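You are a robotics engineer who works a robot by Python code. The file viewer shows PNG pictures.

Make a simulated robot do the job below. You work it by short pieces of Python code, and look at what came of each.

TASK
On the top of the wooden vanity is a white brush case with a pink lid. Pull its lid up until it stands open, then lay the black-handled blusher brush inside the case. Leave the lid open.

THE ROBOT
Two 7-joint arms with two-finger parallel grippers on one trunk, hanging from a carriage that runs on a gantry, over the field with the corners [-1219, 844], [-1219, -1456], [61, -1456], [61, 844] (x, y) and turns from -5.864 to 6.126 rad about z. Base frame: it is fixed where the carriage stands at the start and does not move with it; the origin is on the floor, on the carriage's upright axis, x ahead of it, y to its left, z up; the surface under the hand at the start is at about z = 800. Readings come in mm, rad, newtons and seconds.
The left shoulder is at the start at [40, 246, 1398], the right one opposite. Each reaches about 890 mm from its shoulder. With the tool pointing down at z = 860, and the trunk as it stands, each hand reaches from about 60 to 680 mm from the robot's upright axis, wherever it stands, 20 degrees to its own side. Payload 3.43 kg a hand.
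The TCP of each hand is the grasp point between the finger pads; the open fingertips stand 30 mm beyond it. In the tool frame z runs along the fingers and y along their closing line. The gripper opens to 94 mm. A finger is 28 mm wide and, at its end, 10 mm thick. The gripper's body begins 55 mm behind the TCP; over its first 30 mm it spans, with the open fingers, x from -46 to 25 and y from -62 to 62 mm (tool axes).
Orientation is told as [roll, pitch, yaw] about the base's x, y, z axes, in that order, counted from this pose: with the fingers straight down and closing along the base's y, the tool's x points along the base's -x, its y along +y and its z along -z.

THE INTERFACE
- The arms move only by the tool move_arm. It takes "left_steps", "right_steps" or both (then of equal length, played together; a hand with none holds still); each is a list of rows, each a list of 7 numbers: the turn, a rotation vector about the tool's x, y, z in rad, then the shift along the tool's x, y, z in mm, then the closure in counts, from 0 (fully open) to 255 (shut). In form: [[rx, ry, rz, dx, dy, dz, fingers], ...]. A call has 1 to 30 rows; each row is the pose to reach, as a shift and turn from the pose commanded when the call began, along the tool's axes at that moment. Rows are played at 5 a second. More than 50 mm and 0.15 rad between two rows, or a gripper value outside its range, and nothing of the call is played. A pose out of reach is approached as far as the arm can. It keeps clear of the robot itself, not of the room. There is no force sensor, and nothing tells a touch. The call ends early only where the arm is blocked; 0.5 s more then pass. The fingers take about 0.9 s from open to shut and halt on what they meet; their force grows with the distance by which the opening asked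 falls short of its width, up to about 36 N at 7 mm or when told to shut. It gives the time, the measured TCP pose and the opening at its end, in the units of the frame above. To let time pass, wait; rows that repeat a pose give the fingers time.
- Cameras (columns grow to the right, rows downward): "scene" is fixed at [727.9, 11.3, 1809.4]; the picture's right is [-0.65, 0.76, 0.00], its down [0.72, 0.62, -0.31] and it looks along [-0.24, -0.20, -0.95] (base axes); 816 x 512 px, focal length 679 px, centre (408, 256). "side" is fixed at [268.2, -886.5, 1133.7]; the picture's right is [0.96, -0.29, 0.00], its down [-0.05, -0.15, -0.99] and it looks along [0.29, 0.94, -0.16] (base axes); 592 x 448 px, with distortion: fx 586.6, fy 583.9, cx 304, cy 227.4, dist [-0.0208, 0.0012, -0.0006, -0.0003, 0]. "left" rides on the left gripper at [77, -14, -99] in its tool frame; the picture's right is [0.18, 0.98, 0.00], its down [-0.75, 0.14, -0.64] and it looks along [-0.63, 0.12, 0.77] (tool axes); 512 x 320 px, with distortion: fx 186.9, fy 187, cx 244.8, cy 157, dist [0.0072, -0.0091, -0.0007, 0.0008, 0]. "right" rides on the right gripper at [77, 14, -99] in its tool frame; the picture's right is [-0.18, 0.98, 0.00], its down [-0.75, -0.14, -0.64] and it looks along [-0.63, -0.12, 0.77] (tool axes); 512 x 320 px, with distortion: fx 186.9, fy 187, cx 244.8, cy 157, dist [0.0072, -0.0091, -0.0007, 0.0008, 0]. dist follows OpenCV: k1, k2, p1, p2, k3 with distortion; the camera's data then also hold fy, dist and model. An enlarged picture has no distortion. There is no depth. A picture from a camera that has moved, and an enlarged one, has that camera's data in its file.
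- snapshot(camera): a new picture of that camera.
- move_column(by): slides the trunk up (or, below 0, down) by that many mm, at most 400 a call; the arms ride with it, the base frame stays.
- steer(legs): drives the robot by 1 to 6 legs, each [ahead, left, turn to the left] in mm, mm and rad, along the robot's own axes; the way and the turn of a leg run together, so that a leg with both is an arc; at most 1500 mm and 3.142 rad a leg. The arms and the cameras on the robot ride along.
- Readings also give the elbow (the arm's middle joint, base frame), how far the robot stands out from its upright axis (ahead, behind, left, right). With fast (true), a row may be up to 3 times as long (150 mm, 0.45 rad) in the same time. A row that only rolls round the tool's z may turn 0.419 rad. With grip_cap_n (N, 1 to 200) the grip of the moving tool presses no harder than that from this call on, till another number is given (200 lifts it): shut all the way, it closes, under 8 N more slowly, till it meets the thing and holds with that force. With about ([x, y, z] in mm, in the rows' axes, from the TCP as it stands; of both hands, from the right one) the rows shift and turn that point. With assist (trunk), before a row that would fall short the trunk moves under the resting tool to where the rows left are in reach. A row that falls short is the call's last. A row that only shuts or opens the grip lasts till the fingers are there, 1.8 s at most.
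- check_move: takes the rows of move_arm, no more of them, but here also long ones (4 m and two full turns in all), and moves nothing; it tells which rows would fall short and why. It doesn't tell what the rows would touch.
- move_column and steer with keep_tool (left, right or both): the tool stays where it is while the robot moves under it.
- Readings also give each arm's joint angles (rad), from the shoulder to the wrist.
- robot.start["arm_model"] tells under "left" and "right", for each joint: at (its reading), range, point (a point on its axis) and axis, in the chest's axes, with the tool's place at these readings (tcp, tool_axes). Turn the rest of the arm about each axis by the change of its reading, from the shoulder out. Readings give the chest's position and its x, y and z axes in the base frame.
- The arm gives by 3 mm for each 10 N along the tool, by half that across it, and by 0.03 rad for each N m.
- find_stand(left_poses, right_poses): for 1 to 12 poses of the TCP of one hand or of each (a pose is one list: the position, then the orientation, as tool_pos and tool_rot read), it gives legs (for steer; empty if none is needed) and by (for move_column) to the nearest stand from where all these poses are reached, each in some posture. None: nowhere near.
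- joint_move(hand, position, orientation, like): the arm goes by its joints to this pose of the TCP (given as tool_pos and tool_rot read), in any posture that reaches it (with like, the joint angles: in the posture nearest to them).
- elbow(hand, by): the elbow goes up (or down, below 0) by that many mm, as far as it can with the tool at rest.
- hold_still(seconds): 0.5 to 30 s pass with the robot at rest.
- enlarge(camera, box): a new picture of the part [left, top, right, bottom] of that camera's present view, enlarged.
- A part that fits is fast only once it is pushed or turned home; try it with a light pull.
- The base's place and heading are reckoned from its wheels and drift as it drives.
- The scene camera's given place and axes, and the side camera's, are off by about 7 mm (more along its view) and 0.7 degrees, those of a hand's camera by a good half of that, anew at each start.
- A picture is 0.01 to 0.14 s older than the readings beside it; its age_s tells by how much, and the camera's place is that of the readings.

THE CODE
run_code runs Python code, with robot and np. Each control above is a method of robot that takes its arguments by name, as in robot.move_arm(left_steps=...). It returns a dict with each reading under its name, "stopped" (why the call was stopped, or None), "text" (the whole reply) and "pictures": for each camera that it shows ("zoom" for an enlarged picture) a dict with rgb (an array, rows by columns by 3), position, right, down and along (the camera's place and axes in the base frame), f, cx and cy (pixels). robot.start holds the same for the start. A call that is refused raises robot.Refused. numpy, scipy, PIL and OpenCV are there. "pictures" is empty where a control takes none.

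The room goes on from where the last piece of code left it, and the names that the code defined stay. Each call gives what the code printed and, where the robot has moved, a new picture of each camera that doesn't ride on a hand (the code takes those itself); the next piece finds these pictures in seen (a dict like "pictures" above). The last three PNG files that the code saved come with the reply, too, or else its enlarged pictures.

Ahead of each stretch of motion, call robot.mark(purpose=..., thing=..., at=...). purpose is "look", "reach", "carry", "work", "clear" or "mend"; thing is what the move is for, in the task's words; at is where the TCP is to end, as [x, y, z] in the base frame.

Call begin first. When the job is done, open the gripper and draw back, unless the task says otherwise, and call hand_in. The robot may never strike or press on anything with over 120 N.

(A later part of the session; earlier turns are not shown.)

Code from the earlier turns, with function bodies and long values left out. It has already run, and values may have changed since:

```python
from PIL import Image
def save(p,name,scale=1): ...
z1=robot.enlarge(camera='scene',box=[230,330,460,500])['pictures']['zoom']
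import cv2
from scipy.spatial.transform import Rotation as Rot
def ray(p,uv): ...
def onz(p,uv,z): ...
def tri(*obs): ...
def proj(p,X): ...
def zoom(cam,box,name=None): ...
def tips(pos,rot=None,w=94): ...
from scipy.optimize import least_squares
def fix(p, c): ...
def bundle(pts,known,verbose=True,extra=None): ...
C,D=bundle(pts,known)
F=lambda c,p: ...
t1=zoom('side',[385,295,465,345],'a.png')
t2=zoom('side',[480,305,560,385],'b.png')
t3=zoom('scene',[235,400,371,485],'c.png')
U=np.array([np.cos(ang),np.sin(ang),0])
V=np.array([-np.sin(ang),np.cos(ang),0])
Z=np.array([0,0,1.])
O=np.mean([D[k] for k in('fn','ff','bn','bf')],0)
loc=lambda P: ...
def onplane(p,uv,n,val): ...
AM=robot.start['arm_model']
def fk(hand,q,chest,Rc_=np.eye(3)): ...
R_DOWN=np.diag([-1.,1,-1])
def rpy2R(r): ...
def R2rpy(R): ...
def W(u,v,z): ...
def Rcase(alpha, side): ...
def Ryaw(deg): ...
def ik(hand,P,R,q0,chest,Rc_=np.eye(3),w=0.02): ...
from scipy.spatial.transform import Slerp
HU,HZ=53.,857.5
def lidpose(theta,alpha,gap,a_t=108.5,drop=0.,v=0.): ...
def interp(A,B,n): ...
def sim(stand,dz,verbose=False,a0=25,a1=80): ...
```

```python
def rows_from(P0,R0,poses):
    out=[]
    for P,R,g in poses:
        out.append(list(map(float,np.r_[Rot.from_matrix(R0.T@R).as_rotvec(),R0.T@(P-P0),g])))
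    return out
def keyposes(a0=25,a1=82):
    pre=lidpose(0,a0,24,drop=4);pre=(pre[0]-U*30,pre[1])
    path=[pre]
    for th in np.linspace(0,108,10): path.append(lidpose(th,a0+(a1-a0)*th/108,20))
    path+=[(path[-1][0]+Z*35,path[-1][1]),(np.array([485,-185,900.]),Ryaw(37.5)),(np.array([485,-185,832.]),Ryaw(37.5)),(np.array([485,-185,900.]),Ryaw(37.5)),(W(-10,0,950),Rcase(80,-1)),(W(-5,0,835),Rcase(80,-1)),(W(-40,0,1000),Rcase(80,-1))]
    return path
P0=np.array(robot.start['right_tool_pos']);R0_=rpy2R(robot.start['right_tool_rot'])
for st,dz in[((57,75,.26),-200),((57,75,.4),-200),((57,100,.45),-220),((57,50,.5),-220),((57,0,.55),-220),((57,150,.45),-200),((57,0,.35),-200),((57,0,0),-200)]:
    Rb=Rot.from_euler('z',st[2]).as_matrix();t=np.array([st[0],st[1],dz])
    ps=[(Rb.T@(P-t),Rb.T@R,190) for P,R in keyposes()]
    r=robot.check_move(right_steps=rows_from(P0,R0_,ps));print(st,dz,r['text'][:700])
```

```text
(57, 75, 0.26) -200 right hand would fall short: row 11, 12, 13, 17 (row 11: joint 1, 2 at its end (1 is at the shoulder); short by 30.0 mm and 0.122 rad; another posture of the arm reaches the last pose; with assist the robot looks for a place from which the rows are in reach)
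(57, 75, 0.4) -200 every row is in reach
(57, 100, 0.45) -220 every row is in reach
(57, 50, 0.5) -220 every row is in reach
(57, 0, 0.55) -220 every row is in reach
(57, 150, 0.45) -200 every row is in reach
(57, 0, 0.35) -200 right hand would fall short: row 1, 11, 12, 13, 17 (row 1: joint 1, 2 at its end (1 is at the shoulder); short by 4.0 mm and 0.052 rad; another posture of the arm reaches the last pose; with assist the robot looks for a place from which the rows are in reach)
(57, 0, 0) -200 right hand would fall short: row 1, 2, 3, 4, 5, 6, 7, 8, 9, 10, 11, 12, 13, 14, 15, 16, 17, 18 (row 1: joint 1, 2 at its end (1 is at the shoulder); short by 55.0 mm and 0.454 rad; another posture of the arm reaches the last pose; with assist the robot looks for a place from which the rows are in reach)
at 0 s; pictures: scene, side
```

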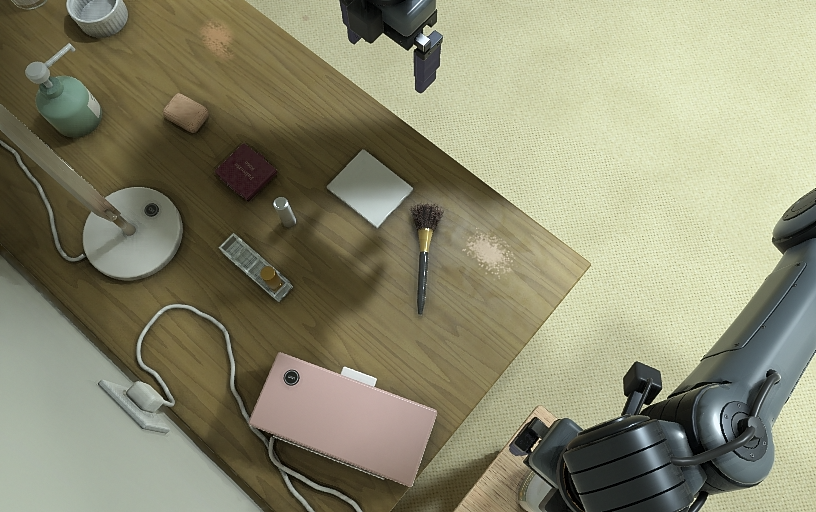

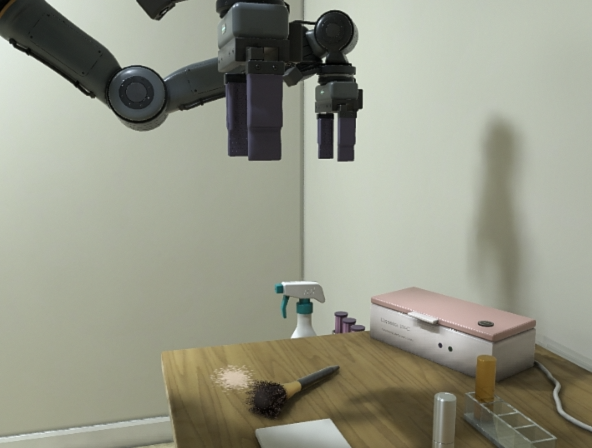

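```python
th=0.47;Vm=np.array([[np.sin(th)/th,-(1-np.cos(th))/th],[(1-np.cos(th))/th,np.sin(th)/th]])
leg=np.linalg.solve(Vm,[56,75]);print(leg)
robot.mark(purpose='reach',thing='tab of the pink lid',at=lidpose(0,25,22)[0].tolist())
r=robot.steer(legs=[[float(leg[0]),float(leg[1]),th]]);print(r['text'])
if not r['stopped']:
    r=robot.move_column(by=-200);print(r['text'])
last=r
```

```text
[72.59 60.45]
clock: 1.8
left_tool_pos: [568.3, 463.8, 1115.2]
left_tool_rot: [0.0, 0.0, 0.463]
left_gripper_width: 94.1
left_joint angles: [0.801, -0.215, 0.035, 1.168, -0.419, -2.011, 0.513]
left_elbow: [245.6, 367.1, 1190.5]
right_tool_pos: [546.4, -39.1, 1139.5]
right_tool_rot: [0.001, 0.001, 0.463]
right_gripper_width: 94.2
right_joint angles: [-0.665, 2.346, 0.384, 2.208, -0.883, 0.23, 2.698]
right_elbow: [461.7, -260.4, 1573.6]
trunk travel left (down, up): [-711.0, 70.0]
robot x, y, heading: [56.2, 74.9, 0.466]
stands out: [686.0, 94.0, 314.0, 563.0]
chest position: [56.0, 74.6, 1398.3]
chest axes: [[0.8939, 0.4482, -0.0002], [-0.4482, 0.8939, -0.0002], [0.0, 0.0003, 1.0]]
clock: 4.8
left_tool_pos: [567.9, 465.0, 915.8]
left_tool_rot: [0.0, 0.0, 0.463]
left_gripper_width: 94.1
left_joint angles: [0.803, -0.216, 0.038, 1.166, -0.426, -2.012, 0.52]
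left_elbow: [243.8, 366.0, 992.3]
right_tool_pos: [547.6, -36.9, 940.3]
right_tool_rot: [0.001, -0.001, 0.463]
right_gripper_width: 94.2
right_joint angles: [-0.661, 2.349, 0.382, 2.208, -0.881, 0.232, 2.698]
right_elbow: [462.2, -256.4, 1377.5]
trunk travel left (down, up): [-511.0, 270.0]
robot x, y, heading: [56.3, 75.1, 0.468]
stands out: [686.0, 94.0, 314.0, 563.0]
chest position: [55.8, 75.4, 1197.5]
chest axes: [[0.8937, 0.4486, 0.0], [-0.4486, 0.8937, 0.0], [0.0, 0.0, 1.0]]
at 5 s; pictures: scene, side
```

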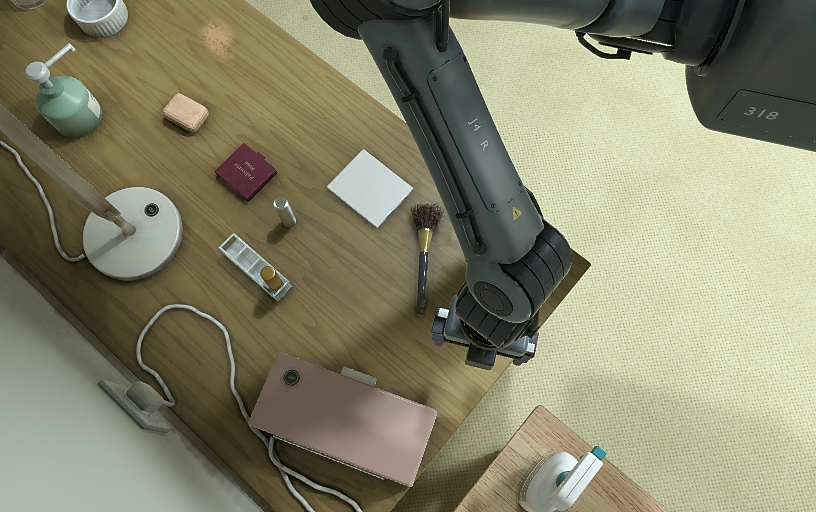

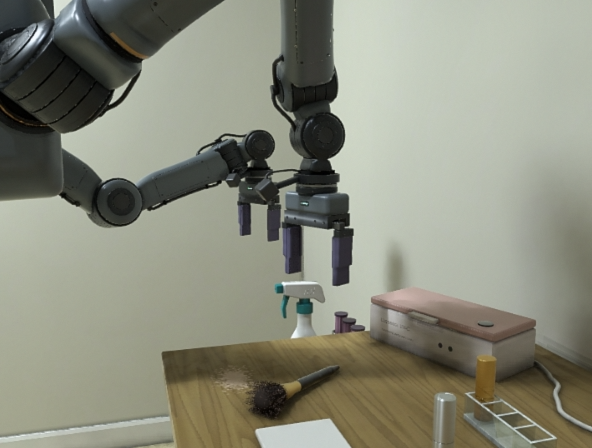

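```python
def tool(r=None):
    r=r or last
    return np.array(r['right_tool_pos']),rpy2R(r['right_tool_rot']),r['right_gripper_width']
def finger_pts(P,R,w):
    out=[]
    for sy in(-1,1):
        out.append([P+R@np.array([sx,sy*yy,30]) for sx,yy in[(-14,w/2),(14,w/2),(14,w/2+10),(-14,w/2+10)]])
    return np.array(out)
def overlay(p,cam,polys,name,scale=2):
    im=cv2.resize(np.asarray(p['rgb']).astype(np.uint8),None,fx=scale,fy=scale,interpolation=cv2.INTER_CUBIC);q=F(cam,p)
    for poly in polys:
        uv=(proj(q,np.array(poly))+.5)*scale-.5
        cv2.polylines(im,[np.round(uv*16).astype(np.int32)],True,(0,255,0),1,cv2.LINE_AA,4)
    Image.fromarray(im).save(name)
lidpoly=[W(-52,-117,868),W(-52,117,868),W(52,117,868),W(52,-117,868)]
tabpoly=[W(-52,-24.5,867),W(-64.5,-24.5,867),W(-64.5,24.5,867),W(-52,24.5,867)]
fp=list(finger_pts(*tool()))
s1=zoom('side',[265,200,385,300]);overlay(s1,'side',fp,'a.png',1)
s2=zoom('scene',[410,285,560,385]);overlay(s2,'scene',fp,'b.png',1)
r1=zoom('right',[60,0,400,212]);overlay(r1,'right',fp+[lidpoly,tabpoly,[D['tip'],D['ferr']]],'c.png',2)
```

```text
at 5 s; pictures: a.png, b.png, c.png
```

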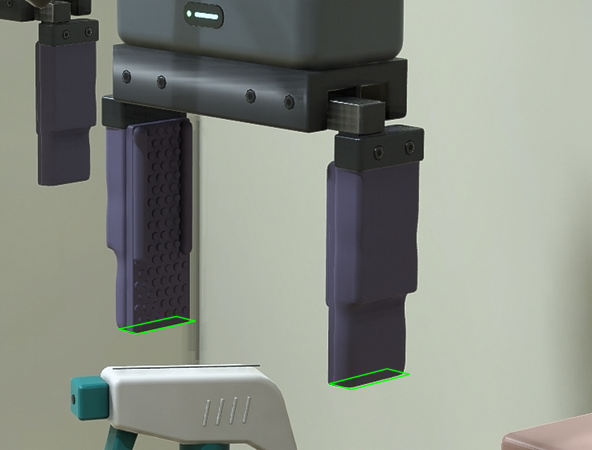

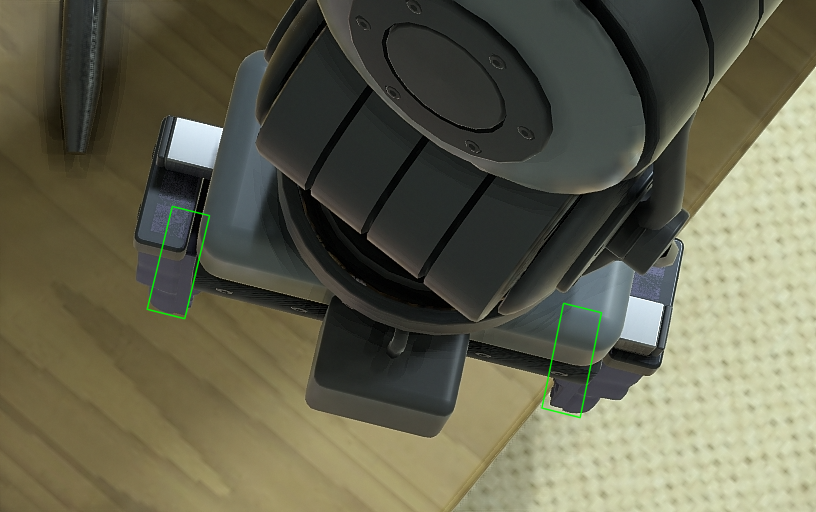

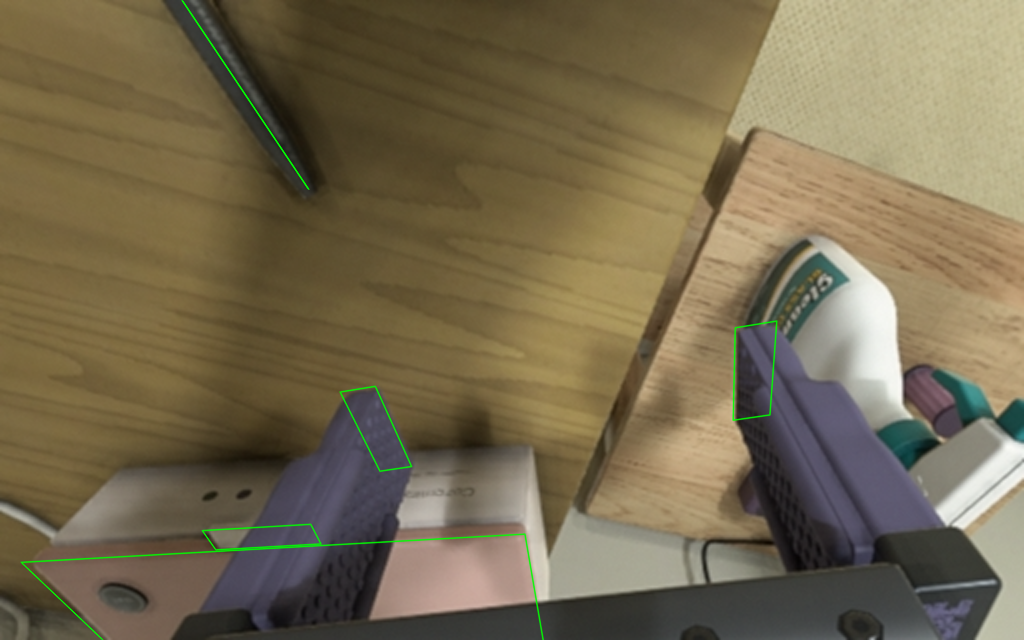

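```python
def cnt(w): return float(np.clip(255*(1-w/94.),0,255))
cmd={'P':tool()[0],'R':tool()[1]}
def play(poses,check=True,**kw):
    global last
    rows=rows_from(cmd['P'],cmd['R'],poses)
    if check:
        c=robot.check_move(right_steps=rows)['text']
        if 'every row is in reach' not in c: print('NOT MOVED:',c);return None
    r=robot.move_arm(right_steps=rows,**kw);last=r
    P,R,w=tool()
    e=P-poses[-1][0];er=Rot.from_matrix(R@poses[-1][1].T).as_rotvec()
    print('stopped',r['stopped'],'| pos',P,'loc',loc(P),'err',e,np.degrees(er),'w',w,'q',r['right_joint angles'],'t',r['clock'])
    if r['stopped']: print(r['text']);cmd['P'],cmd['R']=P,R
    else: cmd['P'],cmd['R']=poses[-1][0],poses[-1][1]
    return r
def ease(n):
    t=np.linspace(0,1,n+1)[1:];return 0.45*t+0.55*(3*t*t-2*t**3)
def line(A,B,n,g0,g1,gfrac=1.):
    s=Slerp([0,1],Rot.from_matrix([A[1],B[1]]))
    return [(A[0]+(B[0]-A[0])*t,s(t).as_matrix(),g0+(g1-g0)*min(1,t/gfrac)) for t in ease(n)]
def steps(poses):
    prev=(cmd['P'],cmd['R']);d=[];a=[]
    for P,R,g in poses:
        d.append(np.linalg.norm(P-prev[0]));a.append(Rot.from_matrix(prev[1].T@R).magnitude());prev=(P,R)
    return len(poses),round(max(d),1),round(max(a),3)
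GAP=22
e0=lidpose(0,25,GAP,drop=4);pre=(e0[0]-U*24,e0[1])
ps=line((cmd['P'],cmd['R']),pre,17,0,cnt(GAP),0.7);print(steps(ps))
print([round(loc(finger_pts(P,R,94*(1-g/255)).reshape(-1,3))[:,0].max()) for P,R,g in ps])
robot.mark(purpose='reach',thing='tab of the pink lid',at=e0[0].tolist())
r=play(ps)
fp=list(finger_pts(*tool()))
s1=zoom('side',[340,270,460,360]);overlay(s1,'side',fp+[tabpoly],'a.png',2)
r1=zoom('right',[130,40,360,184]);overlay(r1,'right',fp+[lidpoly,tabpoly],'c.png',2)
```

```text
(17, np.float64(11.9), 0.134)
[-121, -116, -110, -104, -98, -92, -87, -83, -80, -78, -76, -74, -71, -69, -68, -67, -66]
stopped None | pos [ 637.6 -152.9  875.5] loc [-102.44   -0.98  875.5 ] err [-0.03 -1.06 -1.25] [-0.08 -0.12  0.13] w 21.6 q [-0.661, 1.817, -0.527, 2.162, 0.883, -0.56, -0.168] t 8.6
at 9 s; pictures: scene, side, a.png, c.png
```

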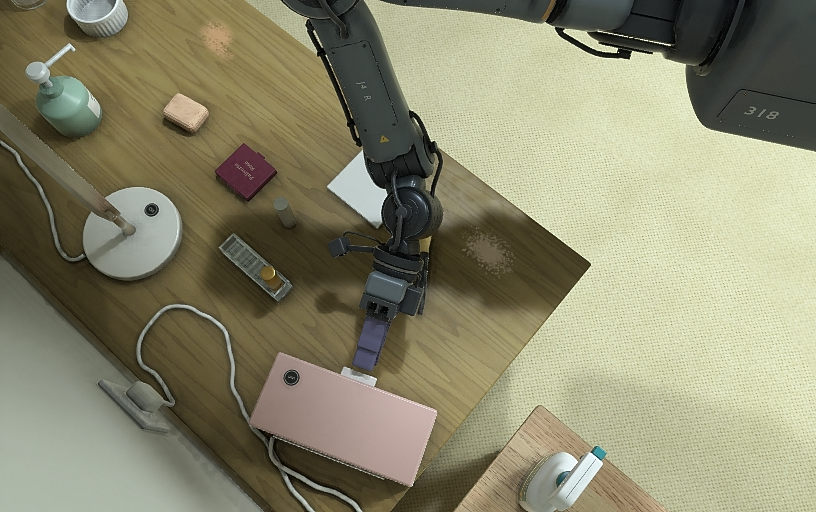

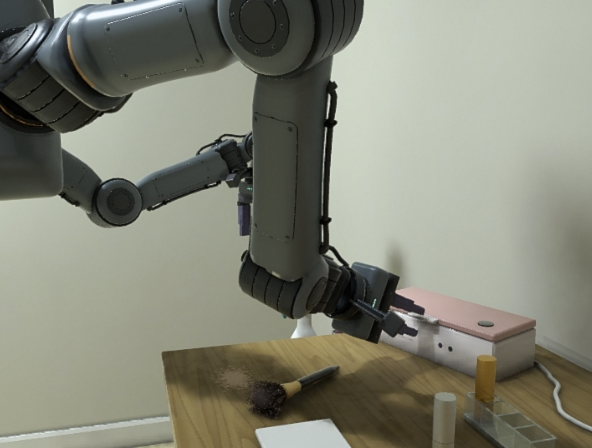

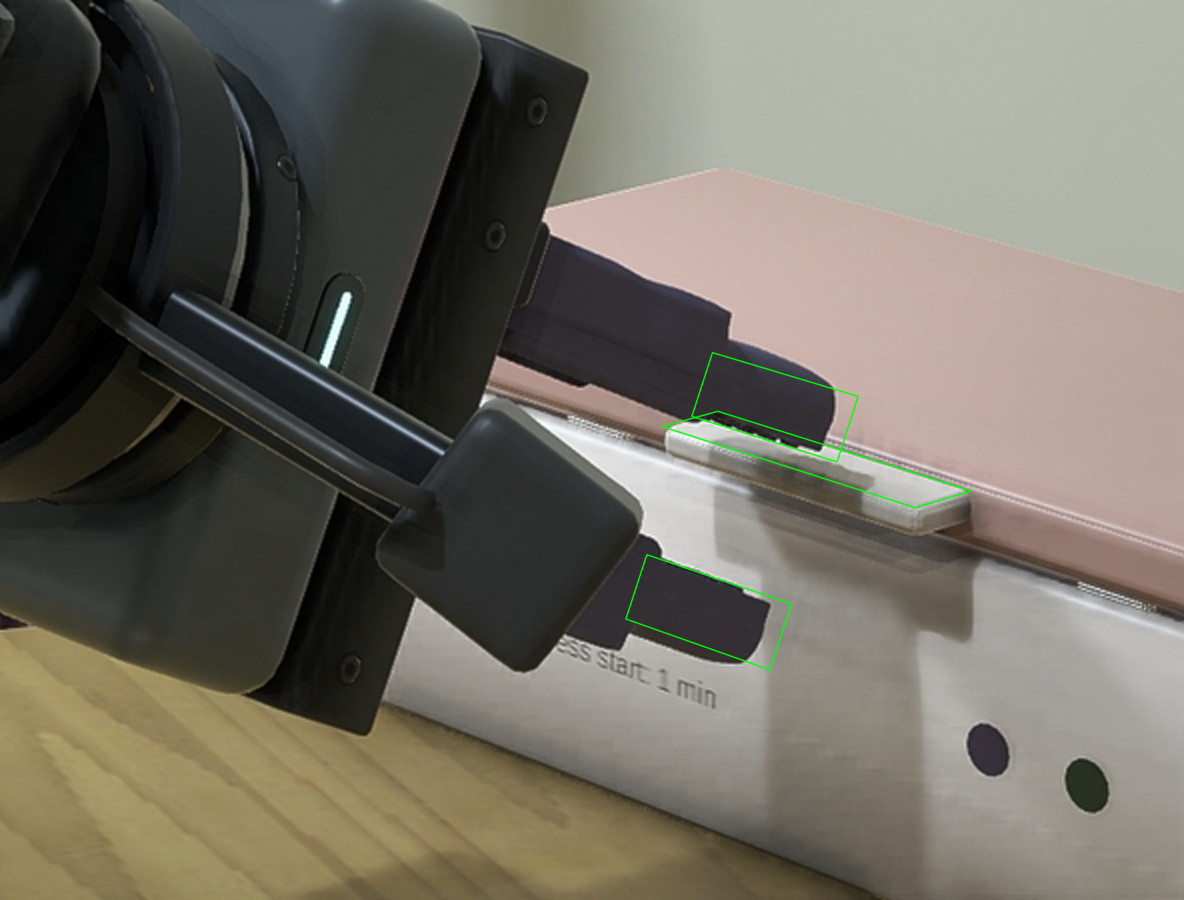

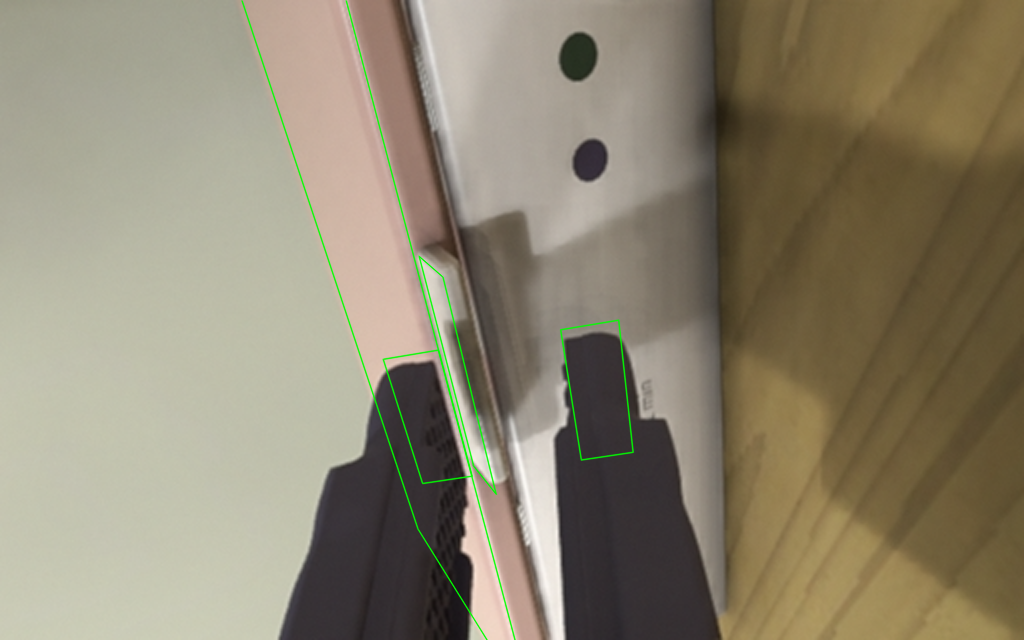

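```python
A0,A1=25,82
al=lambda th:A0+(A1-A0)*th/108
ins=lidpose(0,25,GAP,a_t=108,drop=2.)
ps=line((cmd['P'],cmd['R']),ins,4,cnt(GAP),cnt(GAP))
robot.mark(purpose='reach',thing='tab of the pink lid',at=ins[0].tolist())
r=play(ps)
r1=zoom('right',[130,40,360,184]);fp=list(finger_pts(*tool()));overlay(r1,'right',fp+[tabpoly],'a.png',2)
if r and not r['stopped']:
    ths=[1.5,4,8,13,19,25,31,37,42,45]
    ps=[lidpose(t,al(t),GAP,a_t=108,drop=-0.5)+(cnt(GAP),) for t in ths];print(steps(ps))
    robot.mark(purpose='work',thing='pink lid of the brush case',at=lidpose(100,al(100),GAP)[0].tolist())
    r=play(ps)
    def lidpt(theta,a,b,v):
        th=np.radians(theta);return W(HU-a*np.cos(th)+b*np.sin(th),v,HZ+a*np.sin(th)+b*np.cos(th))
    def lidpolys(t): return [[lidpt(t,1,1,-117),lidpt(t,105,1,-117),lidpt(t,105,12,-117),lidpt(t,1,12,-117)],[lidpt(t,105,4.8,-24.5),lidpt(t,117.5,4.8,-24.5),lidpt(t,117.5,4.8,24.5),lidpt(t,105,4.8,24.5)]]
    rim=[W(-52,-117,857),W(-52,117,857),W(52,117,857),W(52,-117,857)]
    fp=list(finger_pts(*tool()))
    s1=zoom('side',[360,230,560,385]);overlay(s1,'side',fp+lidpolys(45)+[rim],'b.png',2)
    r1=zoom('right',[100,0,440,212]);overlay(r1,'right',fp+lidpolys(45)+[rim],'c.png',2)
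```

```text
stopped None | pos [ 659.2 -143.7  877.4] loc [-78.98  -0.07 877.4 ] err [-1.32 -0.58 -1.12] [-0.12 -0.02  0.02] w 21.6 q [-0.667, 1.794, -0.422, 2.119, 0.759, -0.565, -0.11] t 9.8
(10, np.float64(13.4), 0.055)
stopped None | pos [ 703.4 -127.   966.1] loc [-31.73  -0.19 966.1 ] err [-0.08 -0.24 -0.88] [0.01 0.12 0.02] w 21.7 q [-0.358, 2.313, -0.326, 2.122, -0.098, -0.269, 0.796] t 12.1
at 12 s; pictures: scene, side, a.png, b.png, c.png
```

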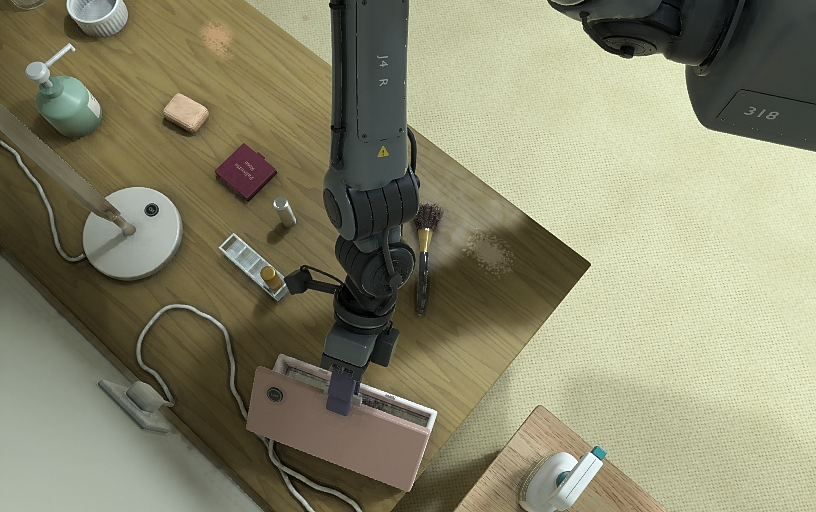

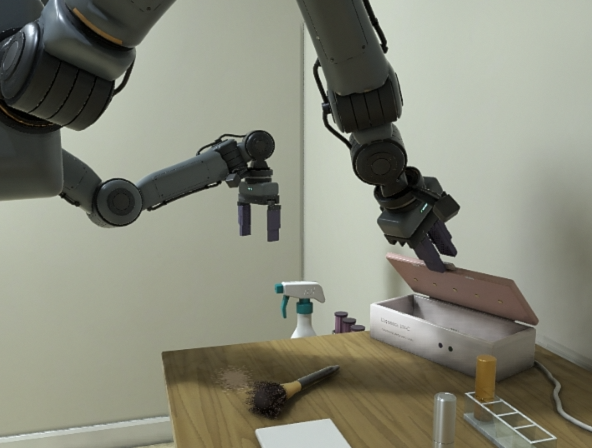

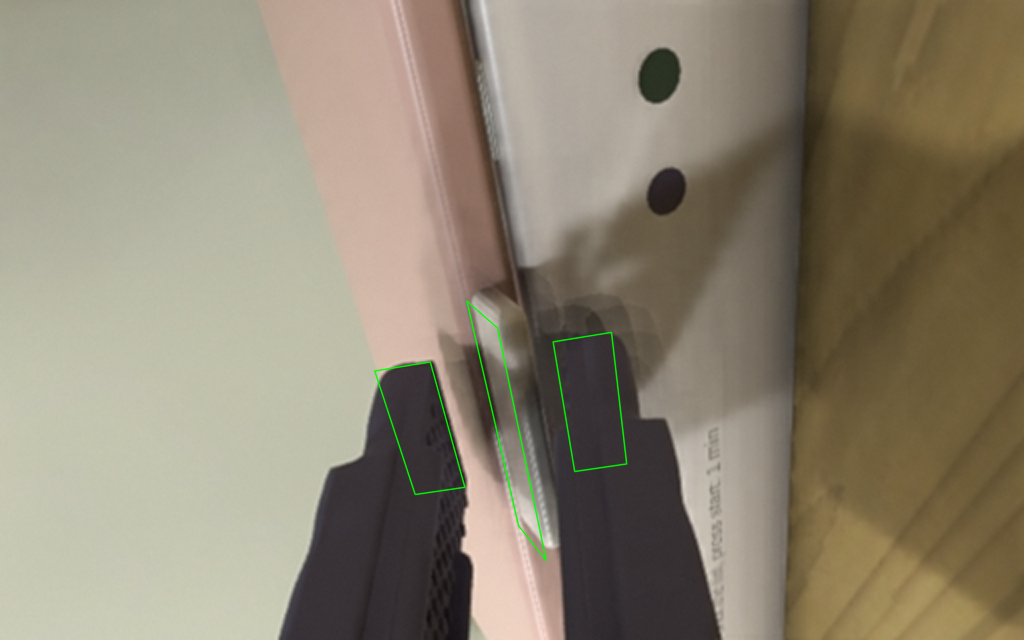

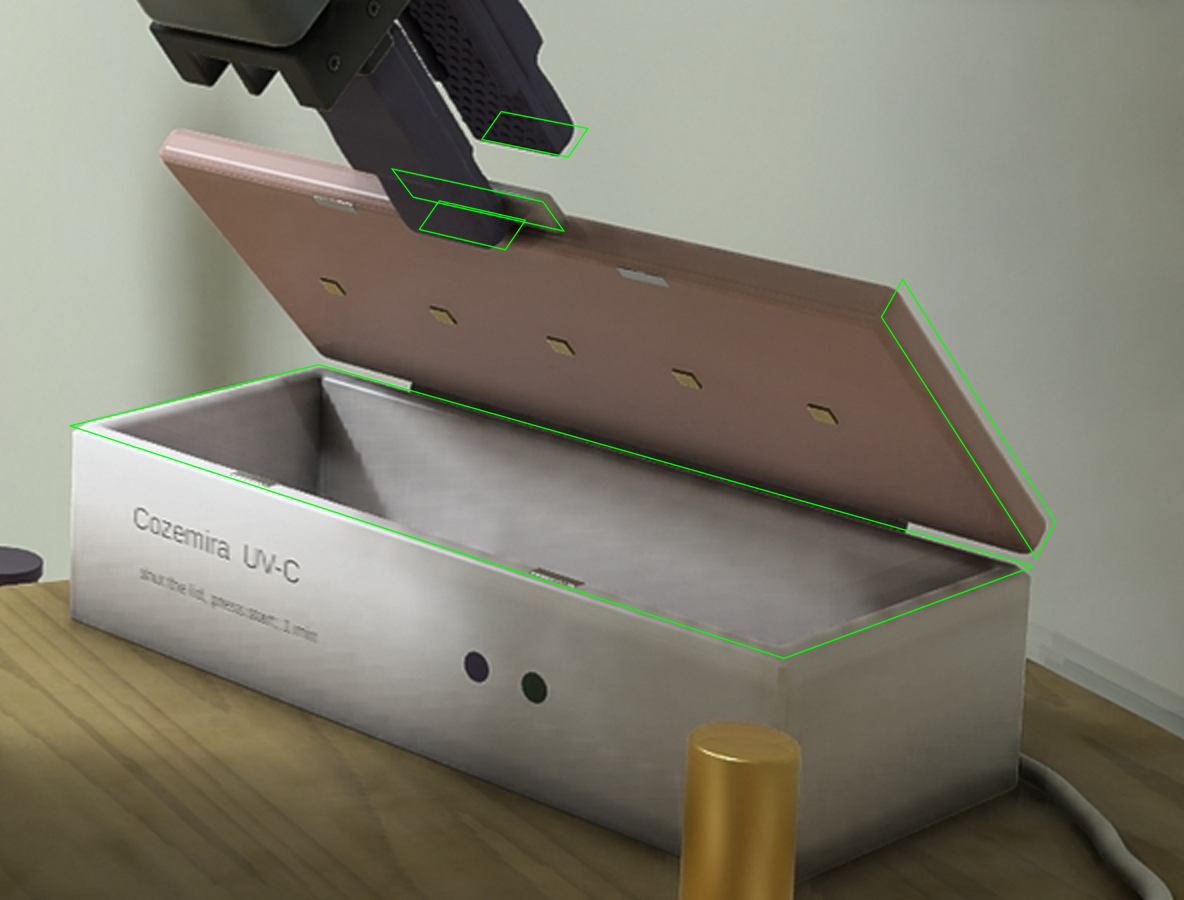

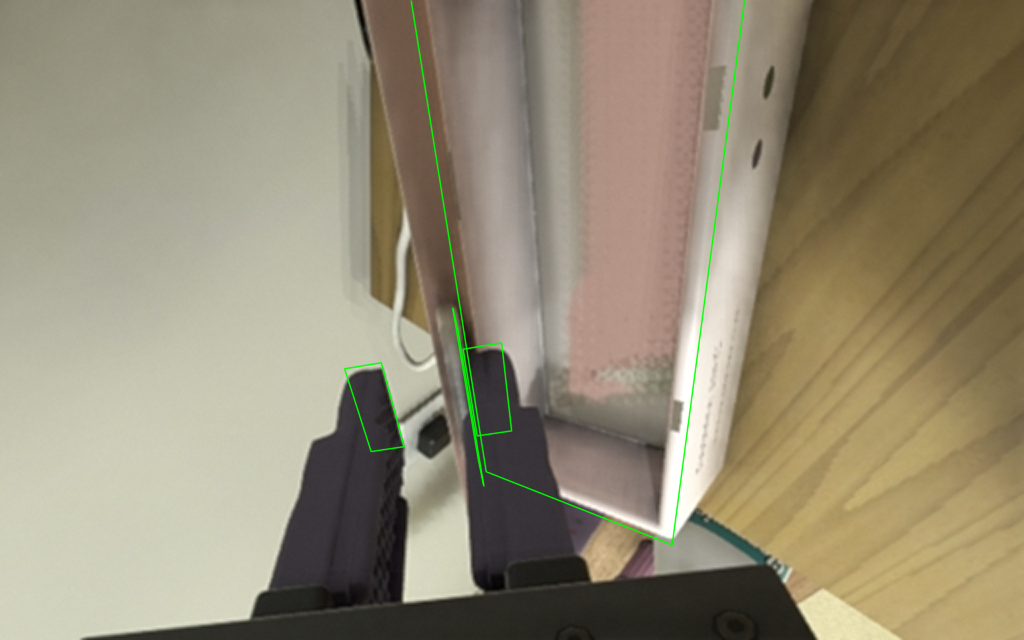

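```python
ths=[48,54,61,68,75,82,88,93,96]
gs=np.interp(ths,[45,75],[22,14])
ps=[lidpose(t,al(t),g,a_t=108,drop=-0.5)+(cnt(g),) for t,g in zip(ths,gs)];print(steps(ps))
r=play(ps)
fp=list(finger_pts(*tool()))
s1=zoom('side',[360,200,590,385]);overlay(s1,'side',fp+lidpolys(96)+[rim],'b.png',2)
r1=zoom('right',[100,0,440,212]);overlay(r1,'right',fp+lidpolys(96)+[rim],'c.png',2)
```

```text
(9, np.float64(15.2), 0.064)
stopped None | pos [798.2 -90.6 995.1] loc [ 69.81   0.08 995.1 ] err [ 0.81  0.39 -0.05] [-0.14  0.2   0.19] w 13.5 q [-0.789, 2.412, 0.298, 1.457, -0.726, 0.459, 0.771] t 15.0
at 15 s; pictures: scene, side, b.png, c.png
```

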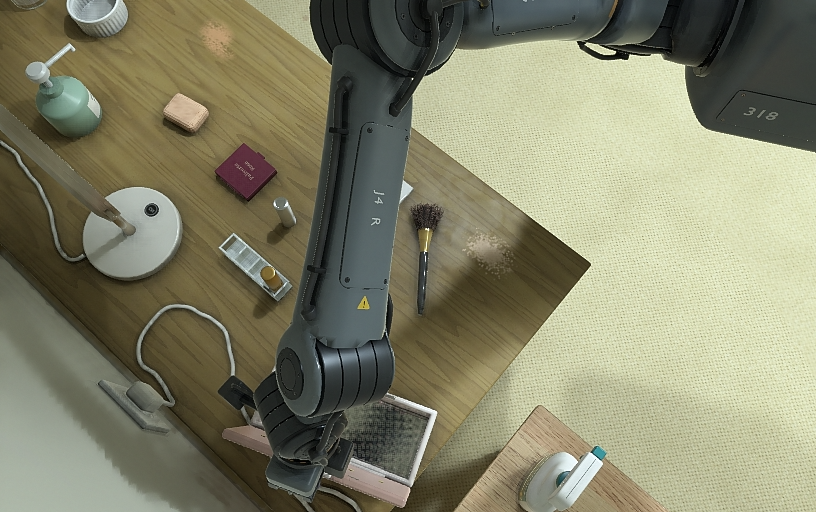

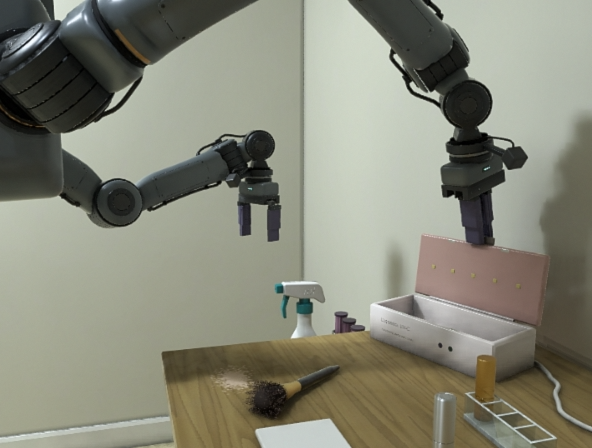

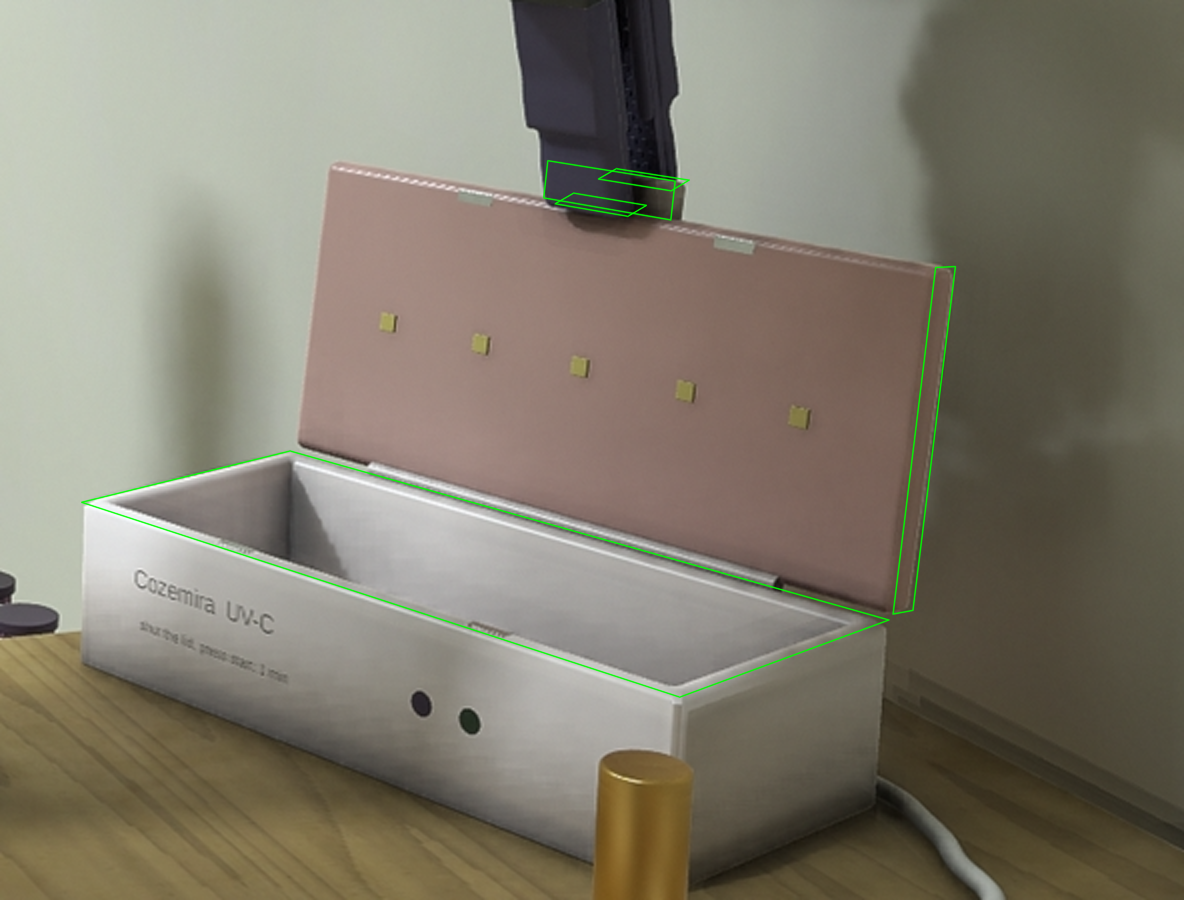

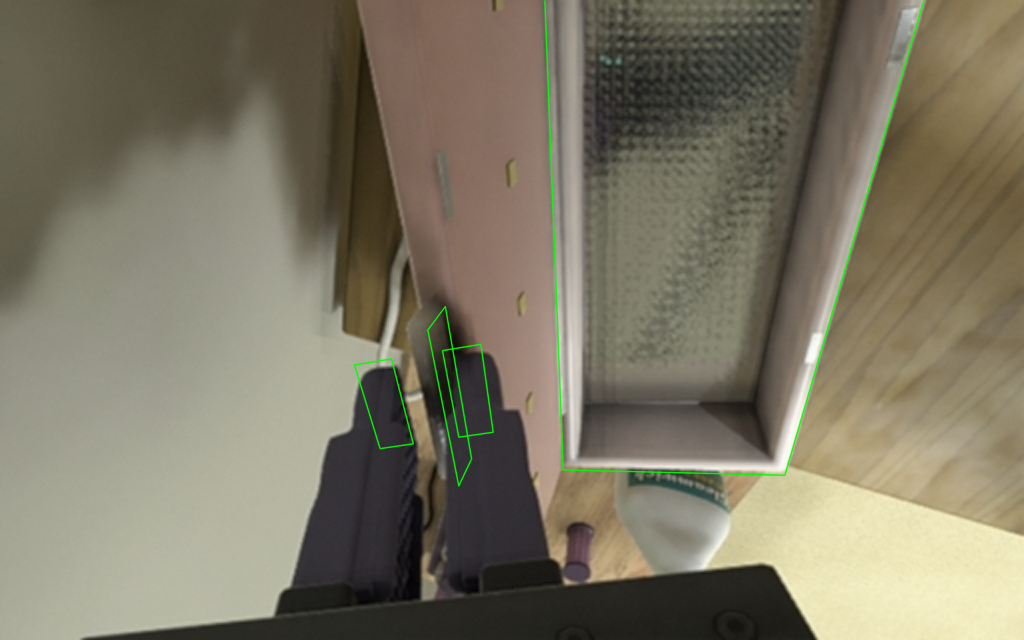

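```python
ref=zoom('side',[360,290,550,385]);r96=r1
ps=[lidpose(t,al(t),14,a_t=108,drop=-0.5)+(cnt(14),) for t in[98,100,101.5]]
r=play(ps)
fp=list(finger_pts(*tool()))
now=zoom('side',[360,290,550,385])
def shift(a,b,box):
    l,t,rr,bb=box;g=lambda p:cv2.cvtColor(np.asarray(p['rgb']).astype(np.uint8),cv2.COLOR_RGB2GRAY).astype(np.float32)[t:bb,l:rr]
    A,B=g(a),g(b);Wm=np.eye(2,3,dtype=np.float32)
    cc,Wm=cv2.findTransformECC(A,B,Wm,cv2.MOTION_TRANSLATION,(3,100,1e-6),None,3);return Wm[:,2],round(cc,3)
def boxat(p,P,h=25):
    u,v=proj(F('side',p),P)[0];return [int(u-h),int(v-h),int(u+h),int(v+h)]
for P in[W(-52,-45,832),W(-52,-117,850),W(-52,60,835)]: print(shift(ref,now,boxat(ref,P)))
s1=zoom('side',[360,200,590,385]);overlay(s1,'side',fp+lidpolys(101.5)+[rim],'b.png',2)
r1=zoom('right',[170,70,290,170]);save(r1,'c.png',2)
```

```text
stopped None | pos [807.9 -88.  992.6] loc [ 79.8   -0.94 992.6 ] err [-0.45 -1.18 -0.47] [0.11 0.2  0.07] w 13.9 q [-0.852, 2.464, 0.304, 1.353, -0.735, 0.555, 0.757] t 15.9
(array([ 0.13, -0.28], dtype=float32), 0.92)
(array([ 0.32, -0.2 ], dtype=float32), 0.982)
(array([ 0.18, -0.26], dtype=float32), 0.869)
at 16 s; pictures: scene, side, b.png, c.png
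```

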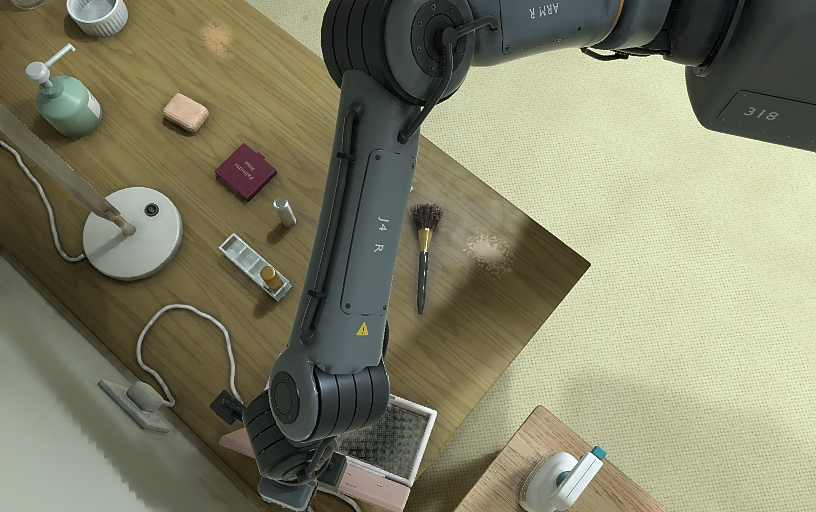

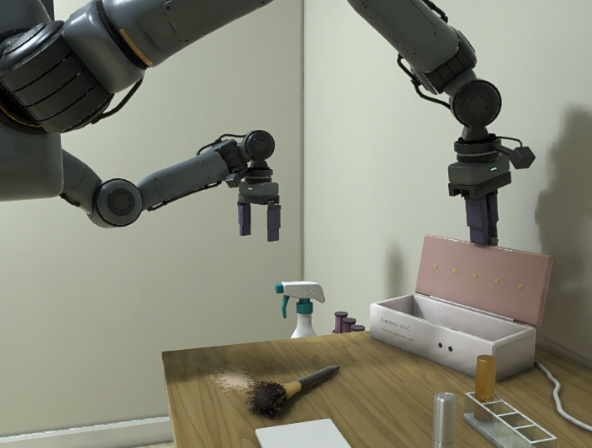

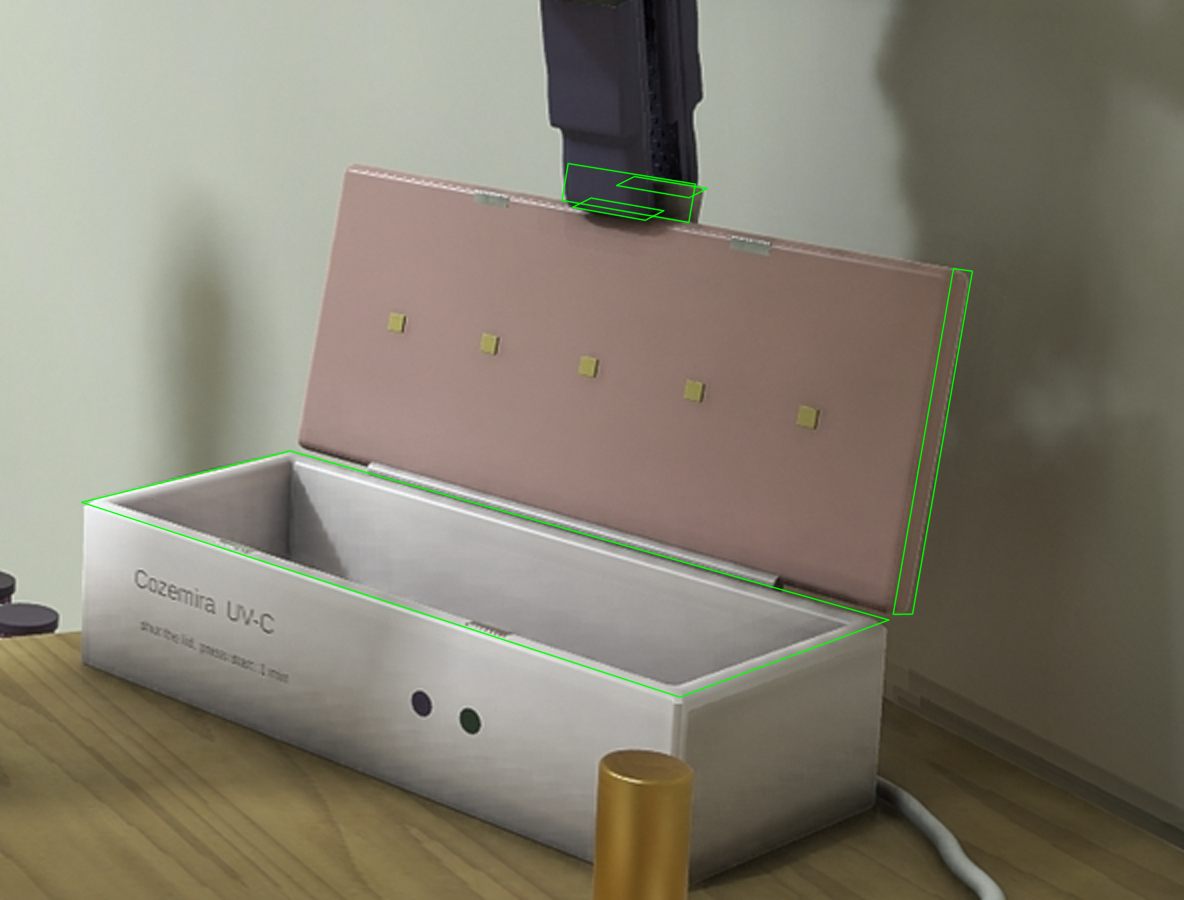

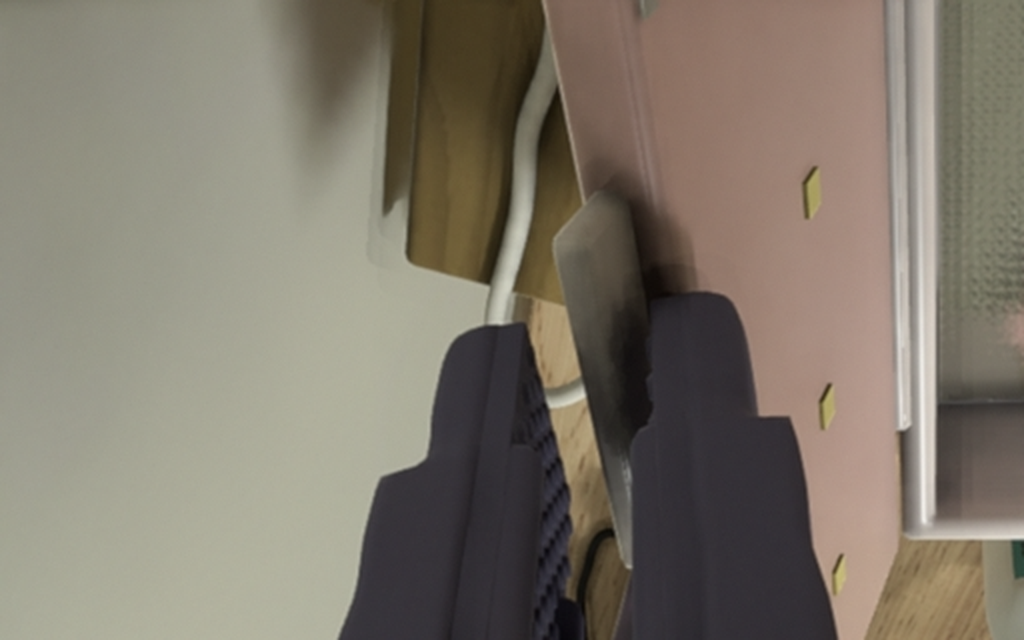

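```python
q=F('right',r96);h=lambda u,v:((u+.5)/2-.5,(v+.5)/2-.5)
a=loc(onz(q,h(579,457),857));b=loc(onz(q,h(770,458),857));print('inner rim',a,b)
for uv in[(581,404),(755,401)]: print('floor',onplane(q,h(*uv),V,(a[1]+b[1])/2))
print('floor by front wall',onplane(q,h(755,401),U,b[0]),onplane(q,h(836,0),U,b[0]))
b1=zoom('scene',[360,195,500,325],'a.png')
b2=zoom('side',[240,355,350,425],'b.png')
b3=zoom('right',[200,0,400,170]);save(b3,'c.png',2)
```

```text
inner rim [ 43.45 108.22 857.  ] [-44.08 106.83 857.  ]
floor [ 44.92 107.52 808.95]
floor [-45.36 107.52 807.77]
floor by front wall [-44.08 104.26 812.65] [-44.08 -58.58 802.  ]
at 16 s; pictures: a.png, b.png, c.png
```

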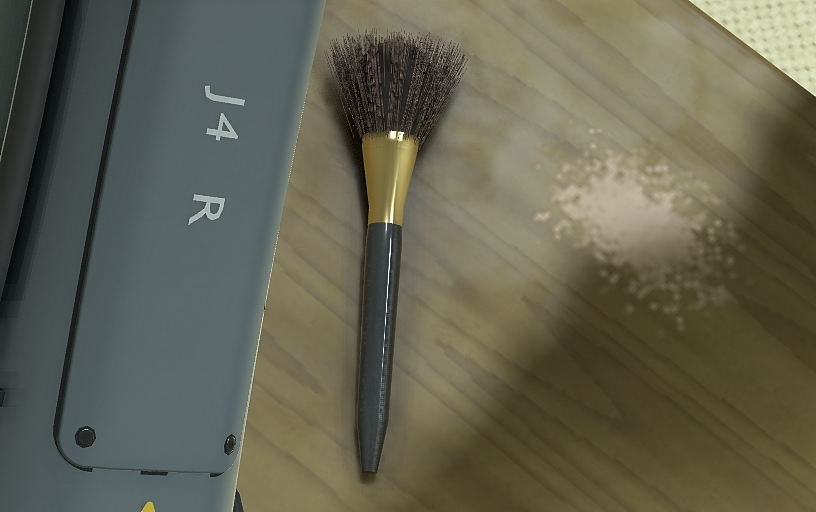

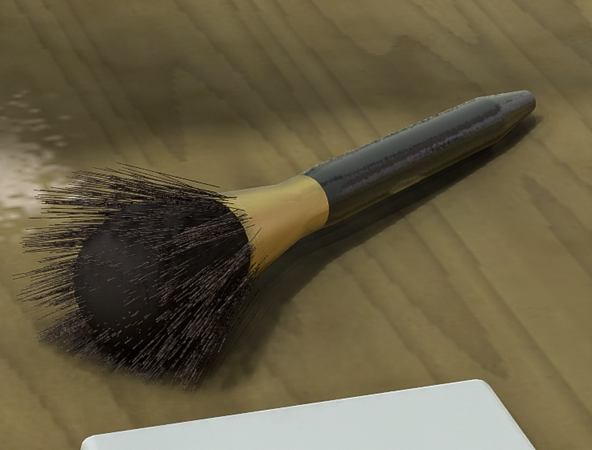

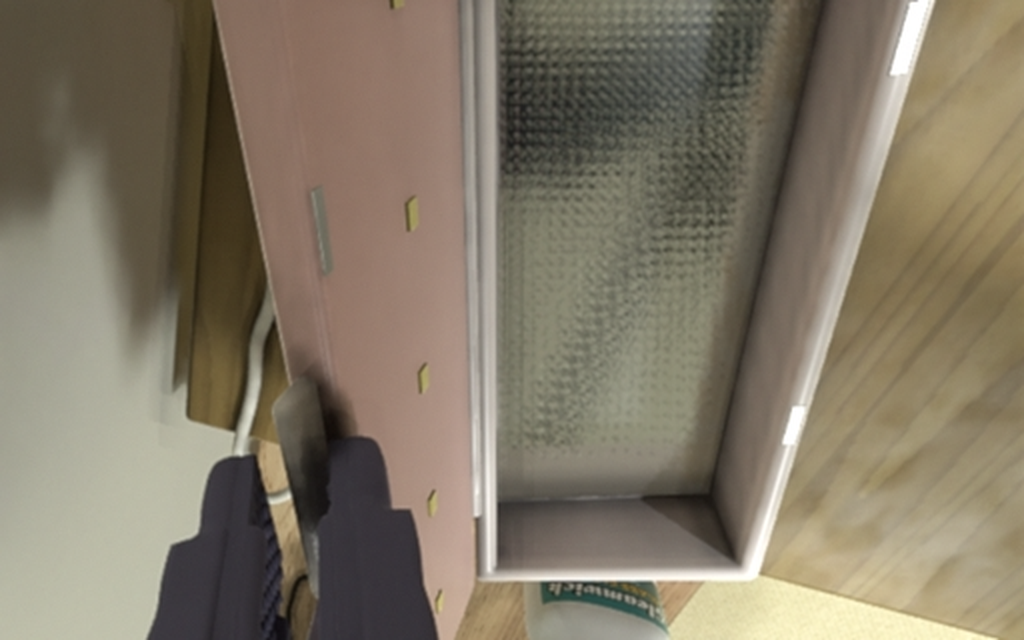

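```python
B1,B2=F('scene',b1),F('side',b2)
tip,e=tri((B1,(370,471)),(B2,(531,100)));print('tip',tip,e)
jn,e=tri((B1,(385,225)),(B2,(315,199)));print('junction',jn,e)
fe,e=tri((B1,(390,138)),(B2,(234,236)));print('ferrule end',fe,e)
ax=(tip-jn)/np.linalg.norm(tip-jn);print('axis',ax,np.degrees(np.arctan2(ax[1],ax[0])),np.linalg.norm(tip-jn))
hd=onz(B1,(398,32),820);print('head end',hd,np.linalg.norm(hd-tip),'head width',np.linalg.norm(onz(B1,(327,55),820)-onz(B1,(467,58),820)))
print('handle dia',np.linalg.norm(onz(B1,(366,260),810)-onz(B1,(400,262),810)))
q=F('right',b3);
a=loc(onz(q,h(497,567),857));b=loc(onz(q,h(738,567),857));print('inner rim',a,b)
for uv in[(497,499),(712,494)]: print('floor',onplane(q,h(*uv),V,(a[1]+b[1])/2))
```

```text
tip [ 546.74 -137.94  804.52] [0.93 0.93]
junction [ 469.94 -196.27  812.44] [1.28 1.28]
ferrule end [ 443.26 -217.6   816.47] [2.31 2.31]
axis [ 0.79  0.6  -0.08] 37.217177638782175 96.75992166345385
head end [ 405.77 -242.76  820.  ] 176.34685017862986 head width 55.42128595439908
handle dia 13.275524007835294
inner rim [ 42.82 105.9  857.  ] [-44.99 107.55 857.  ]
floor [ 42.43 106.72 806.39]
floor [-46.01 106.72 808.84]
at 16 s; pictures: none, as the robot has not moved
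```

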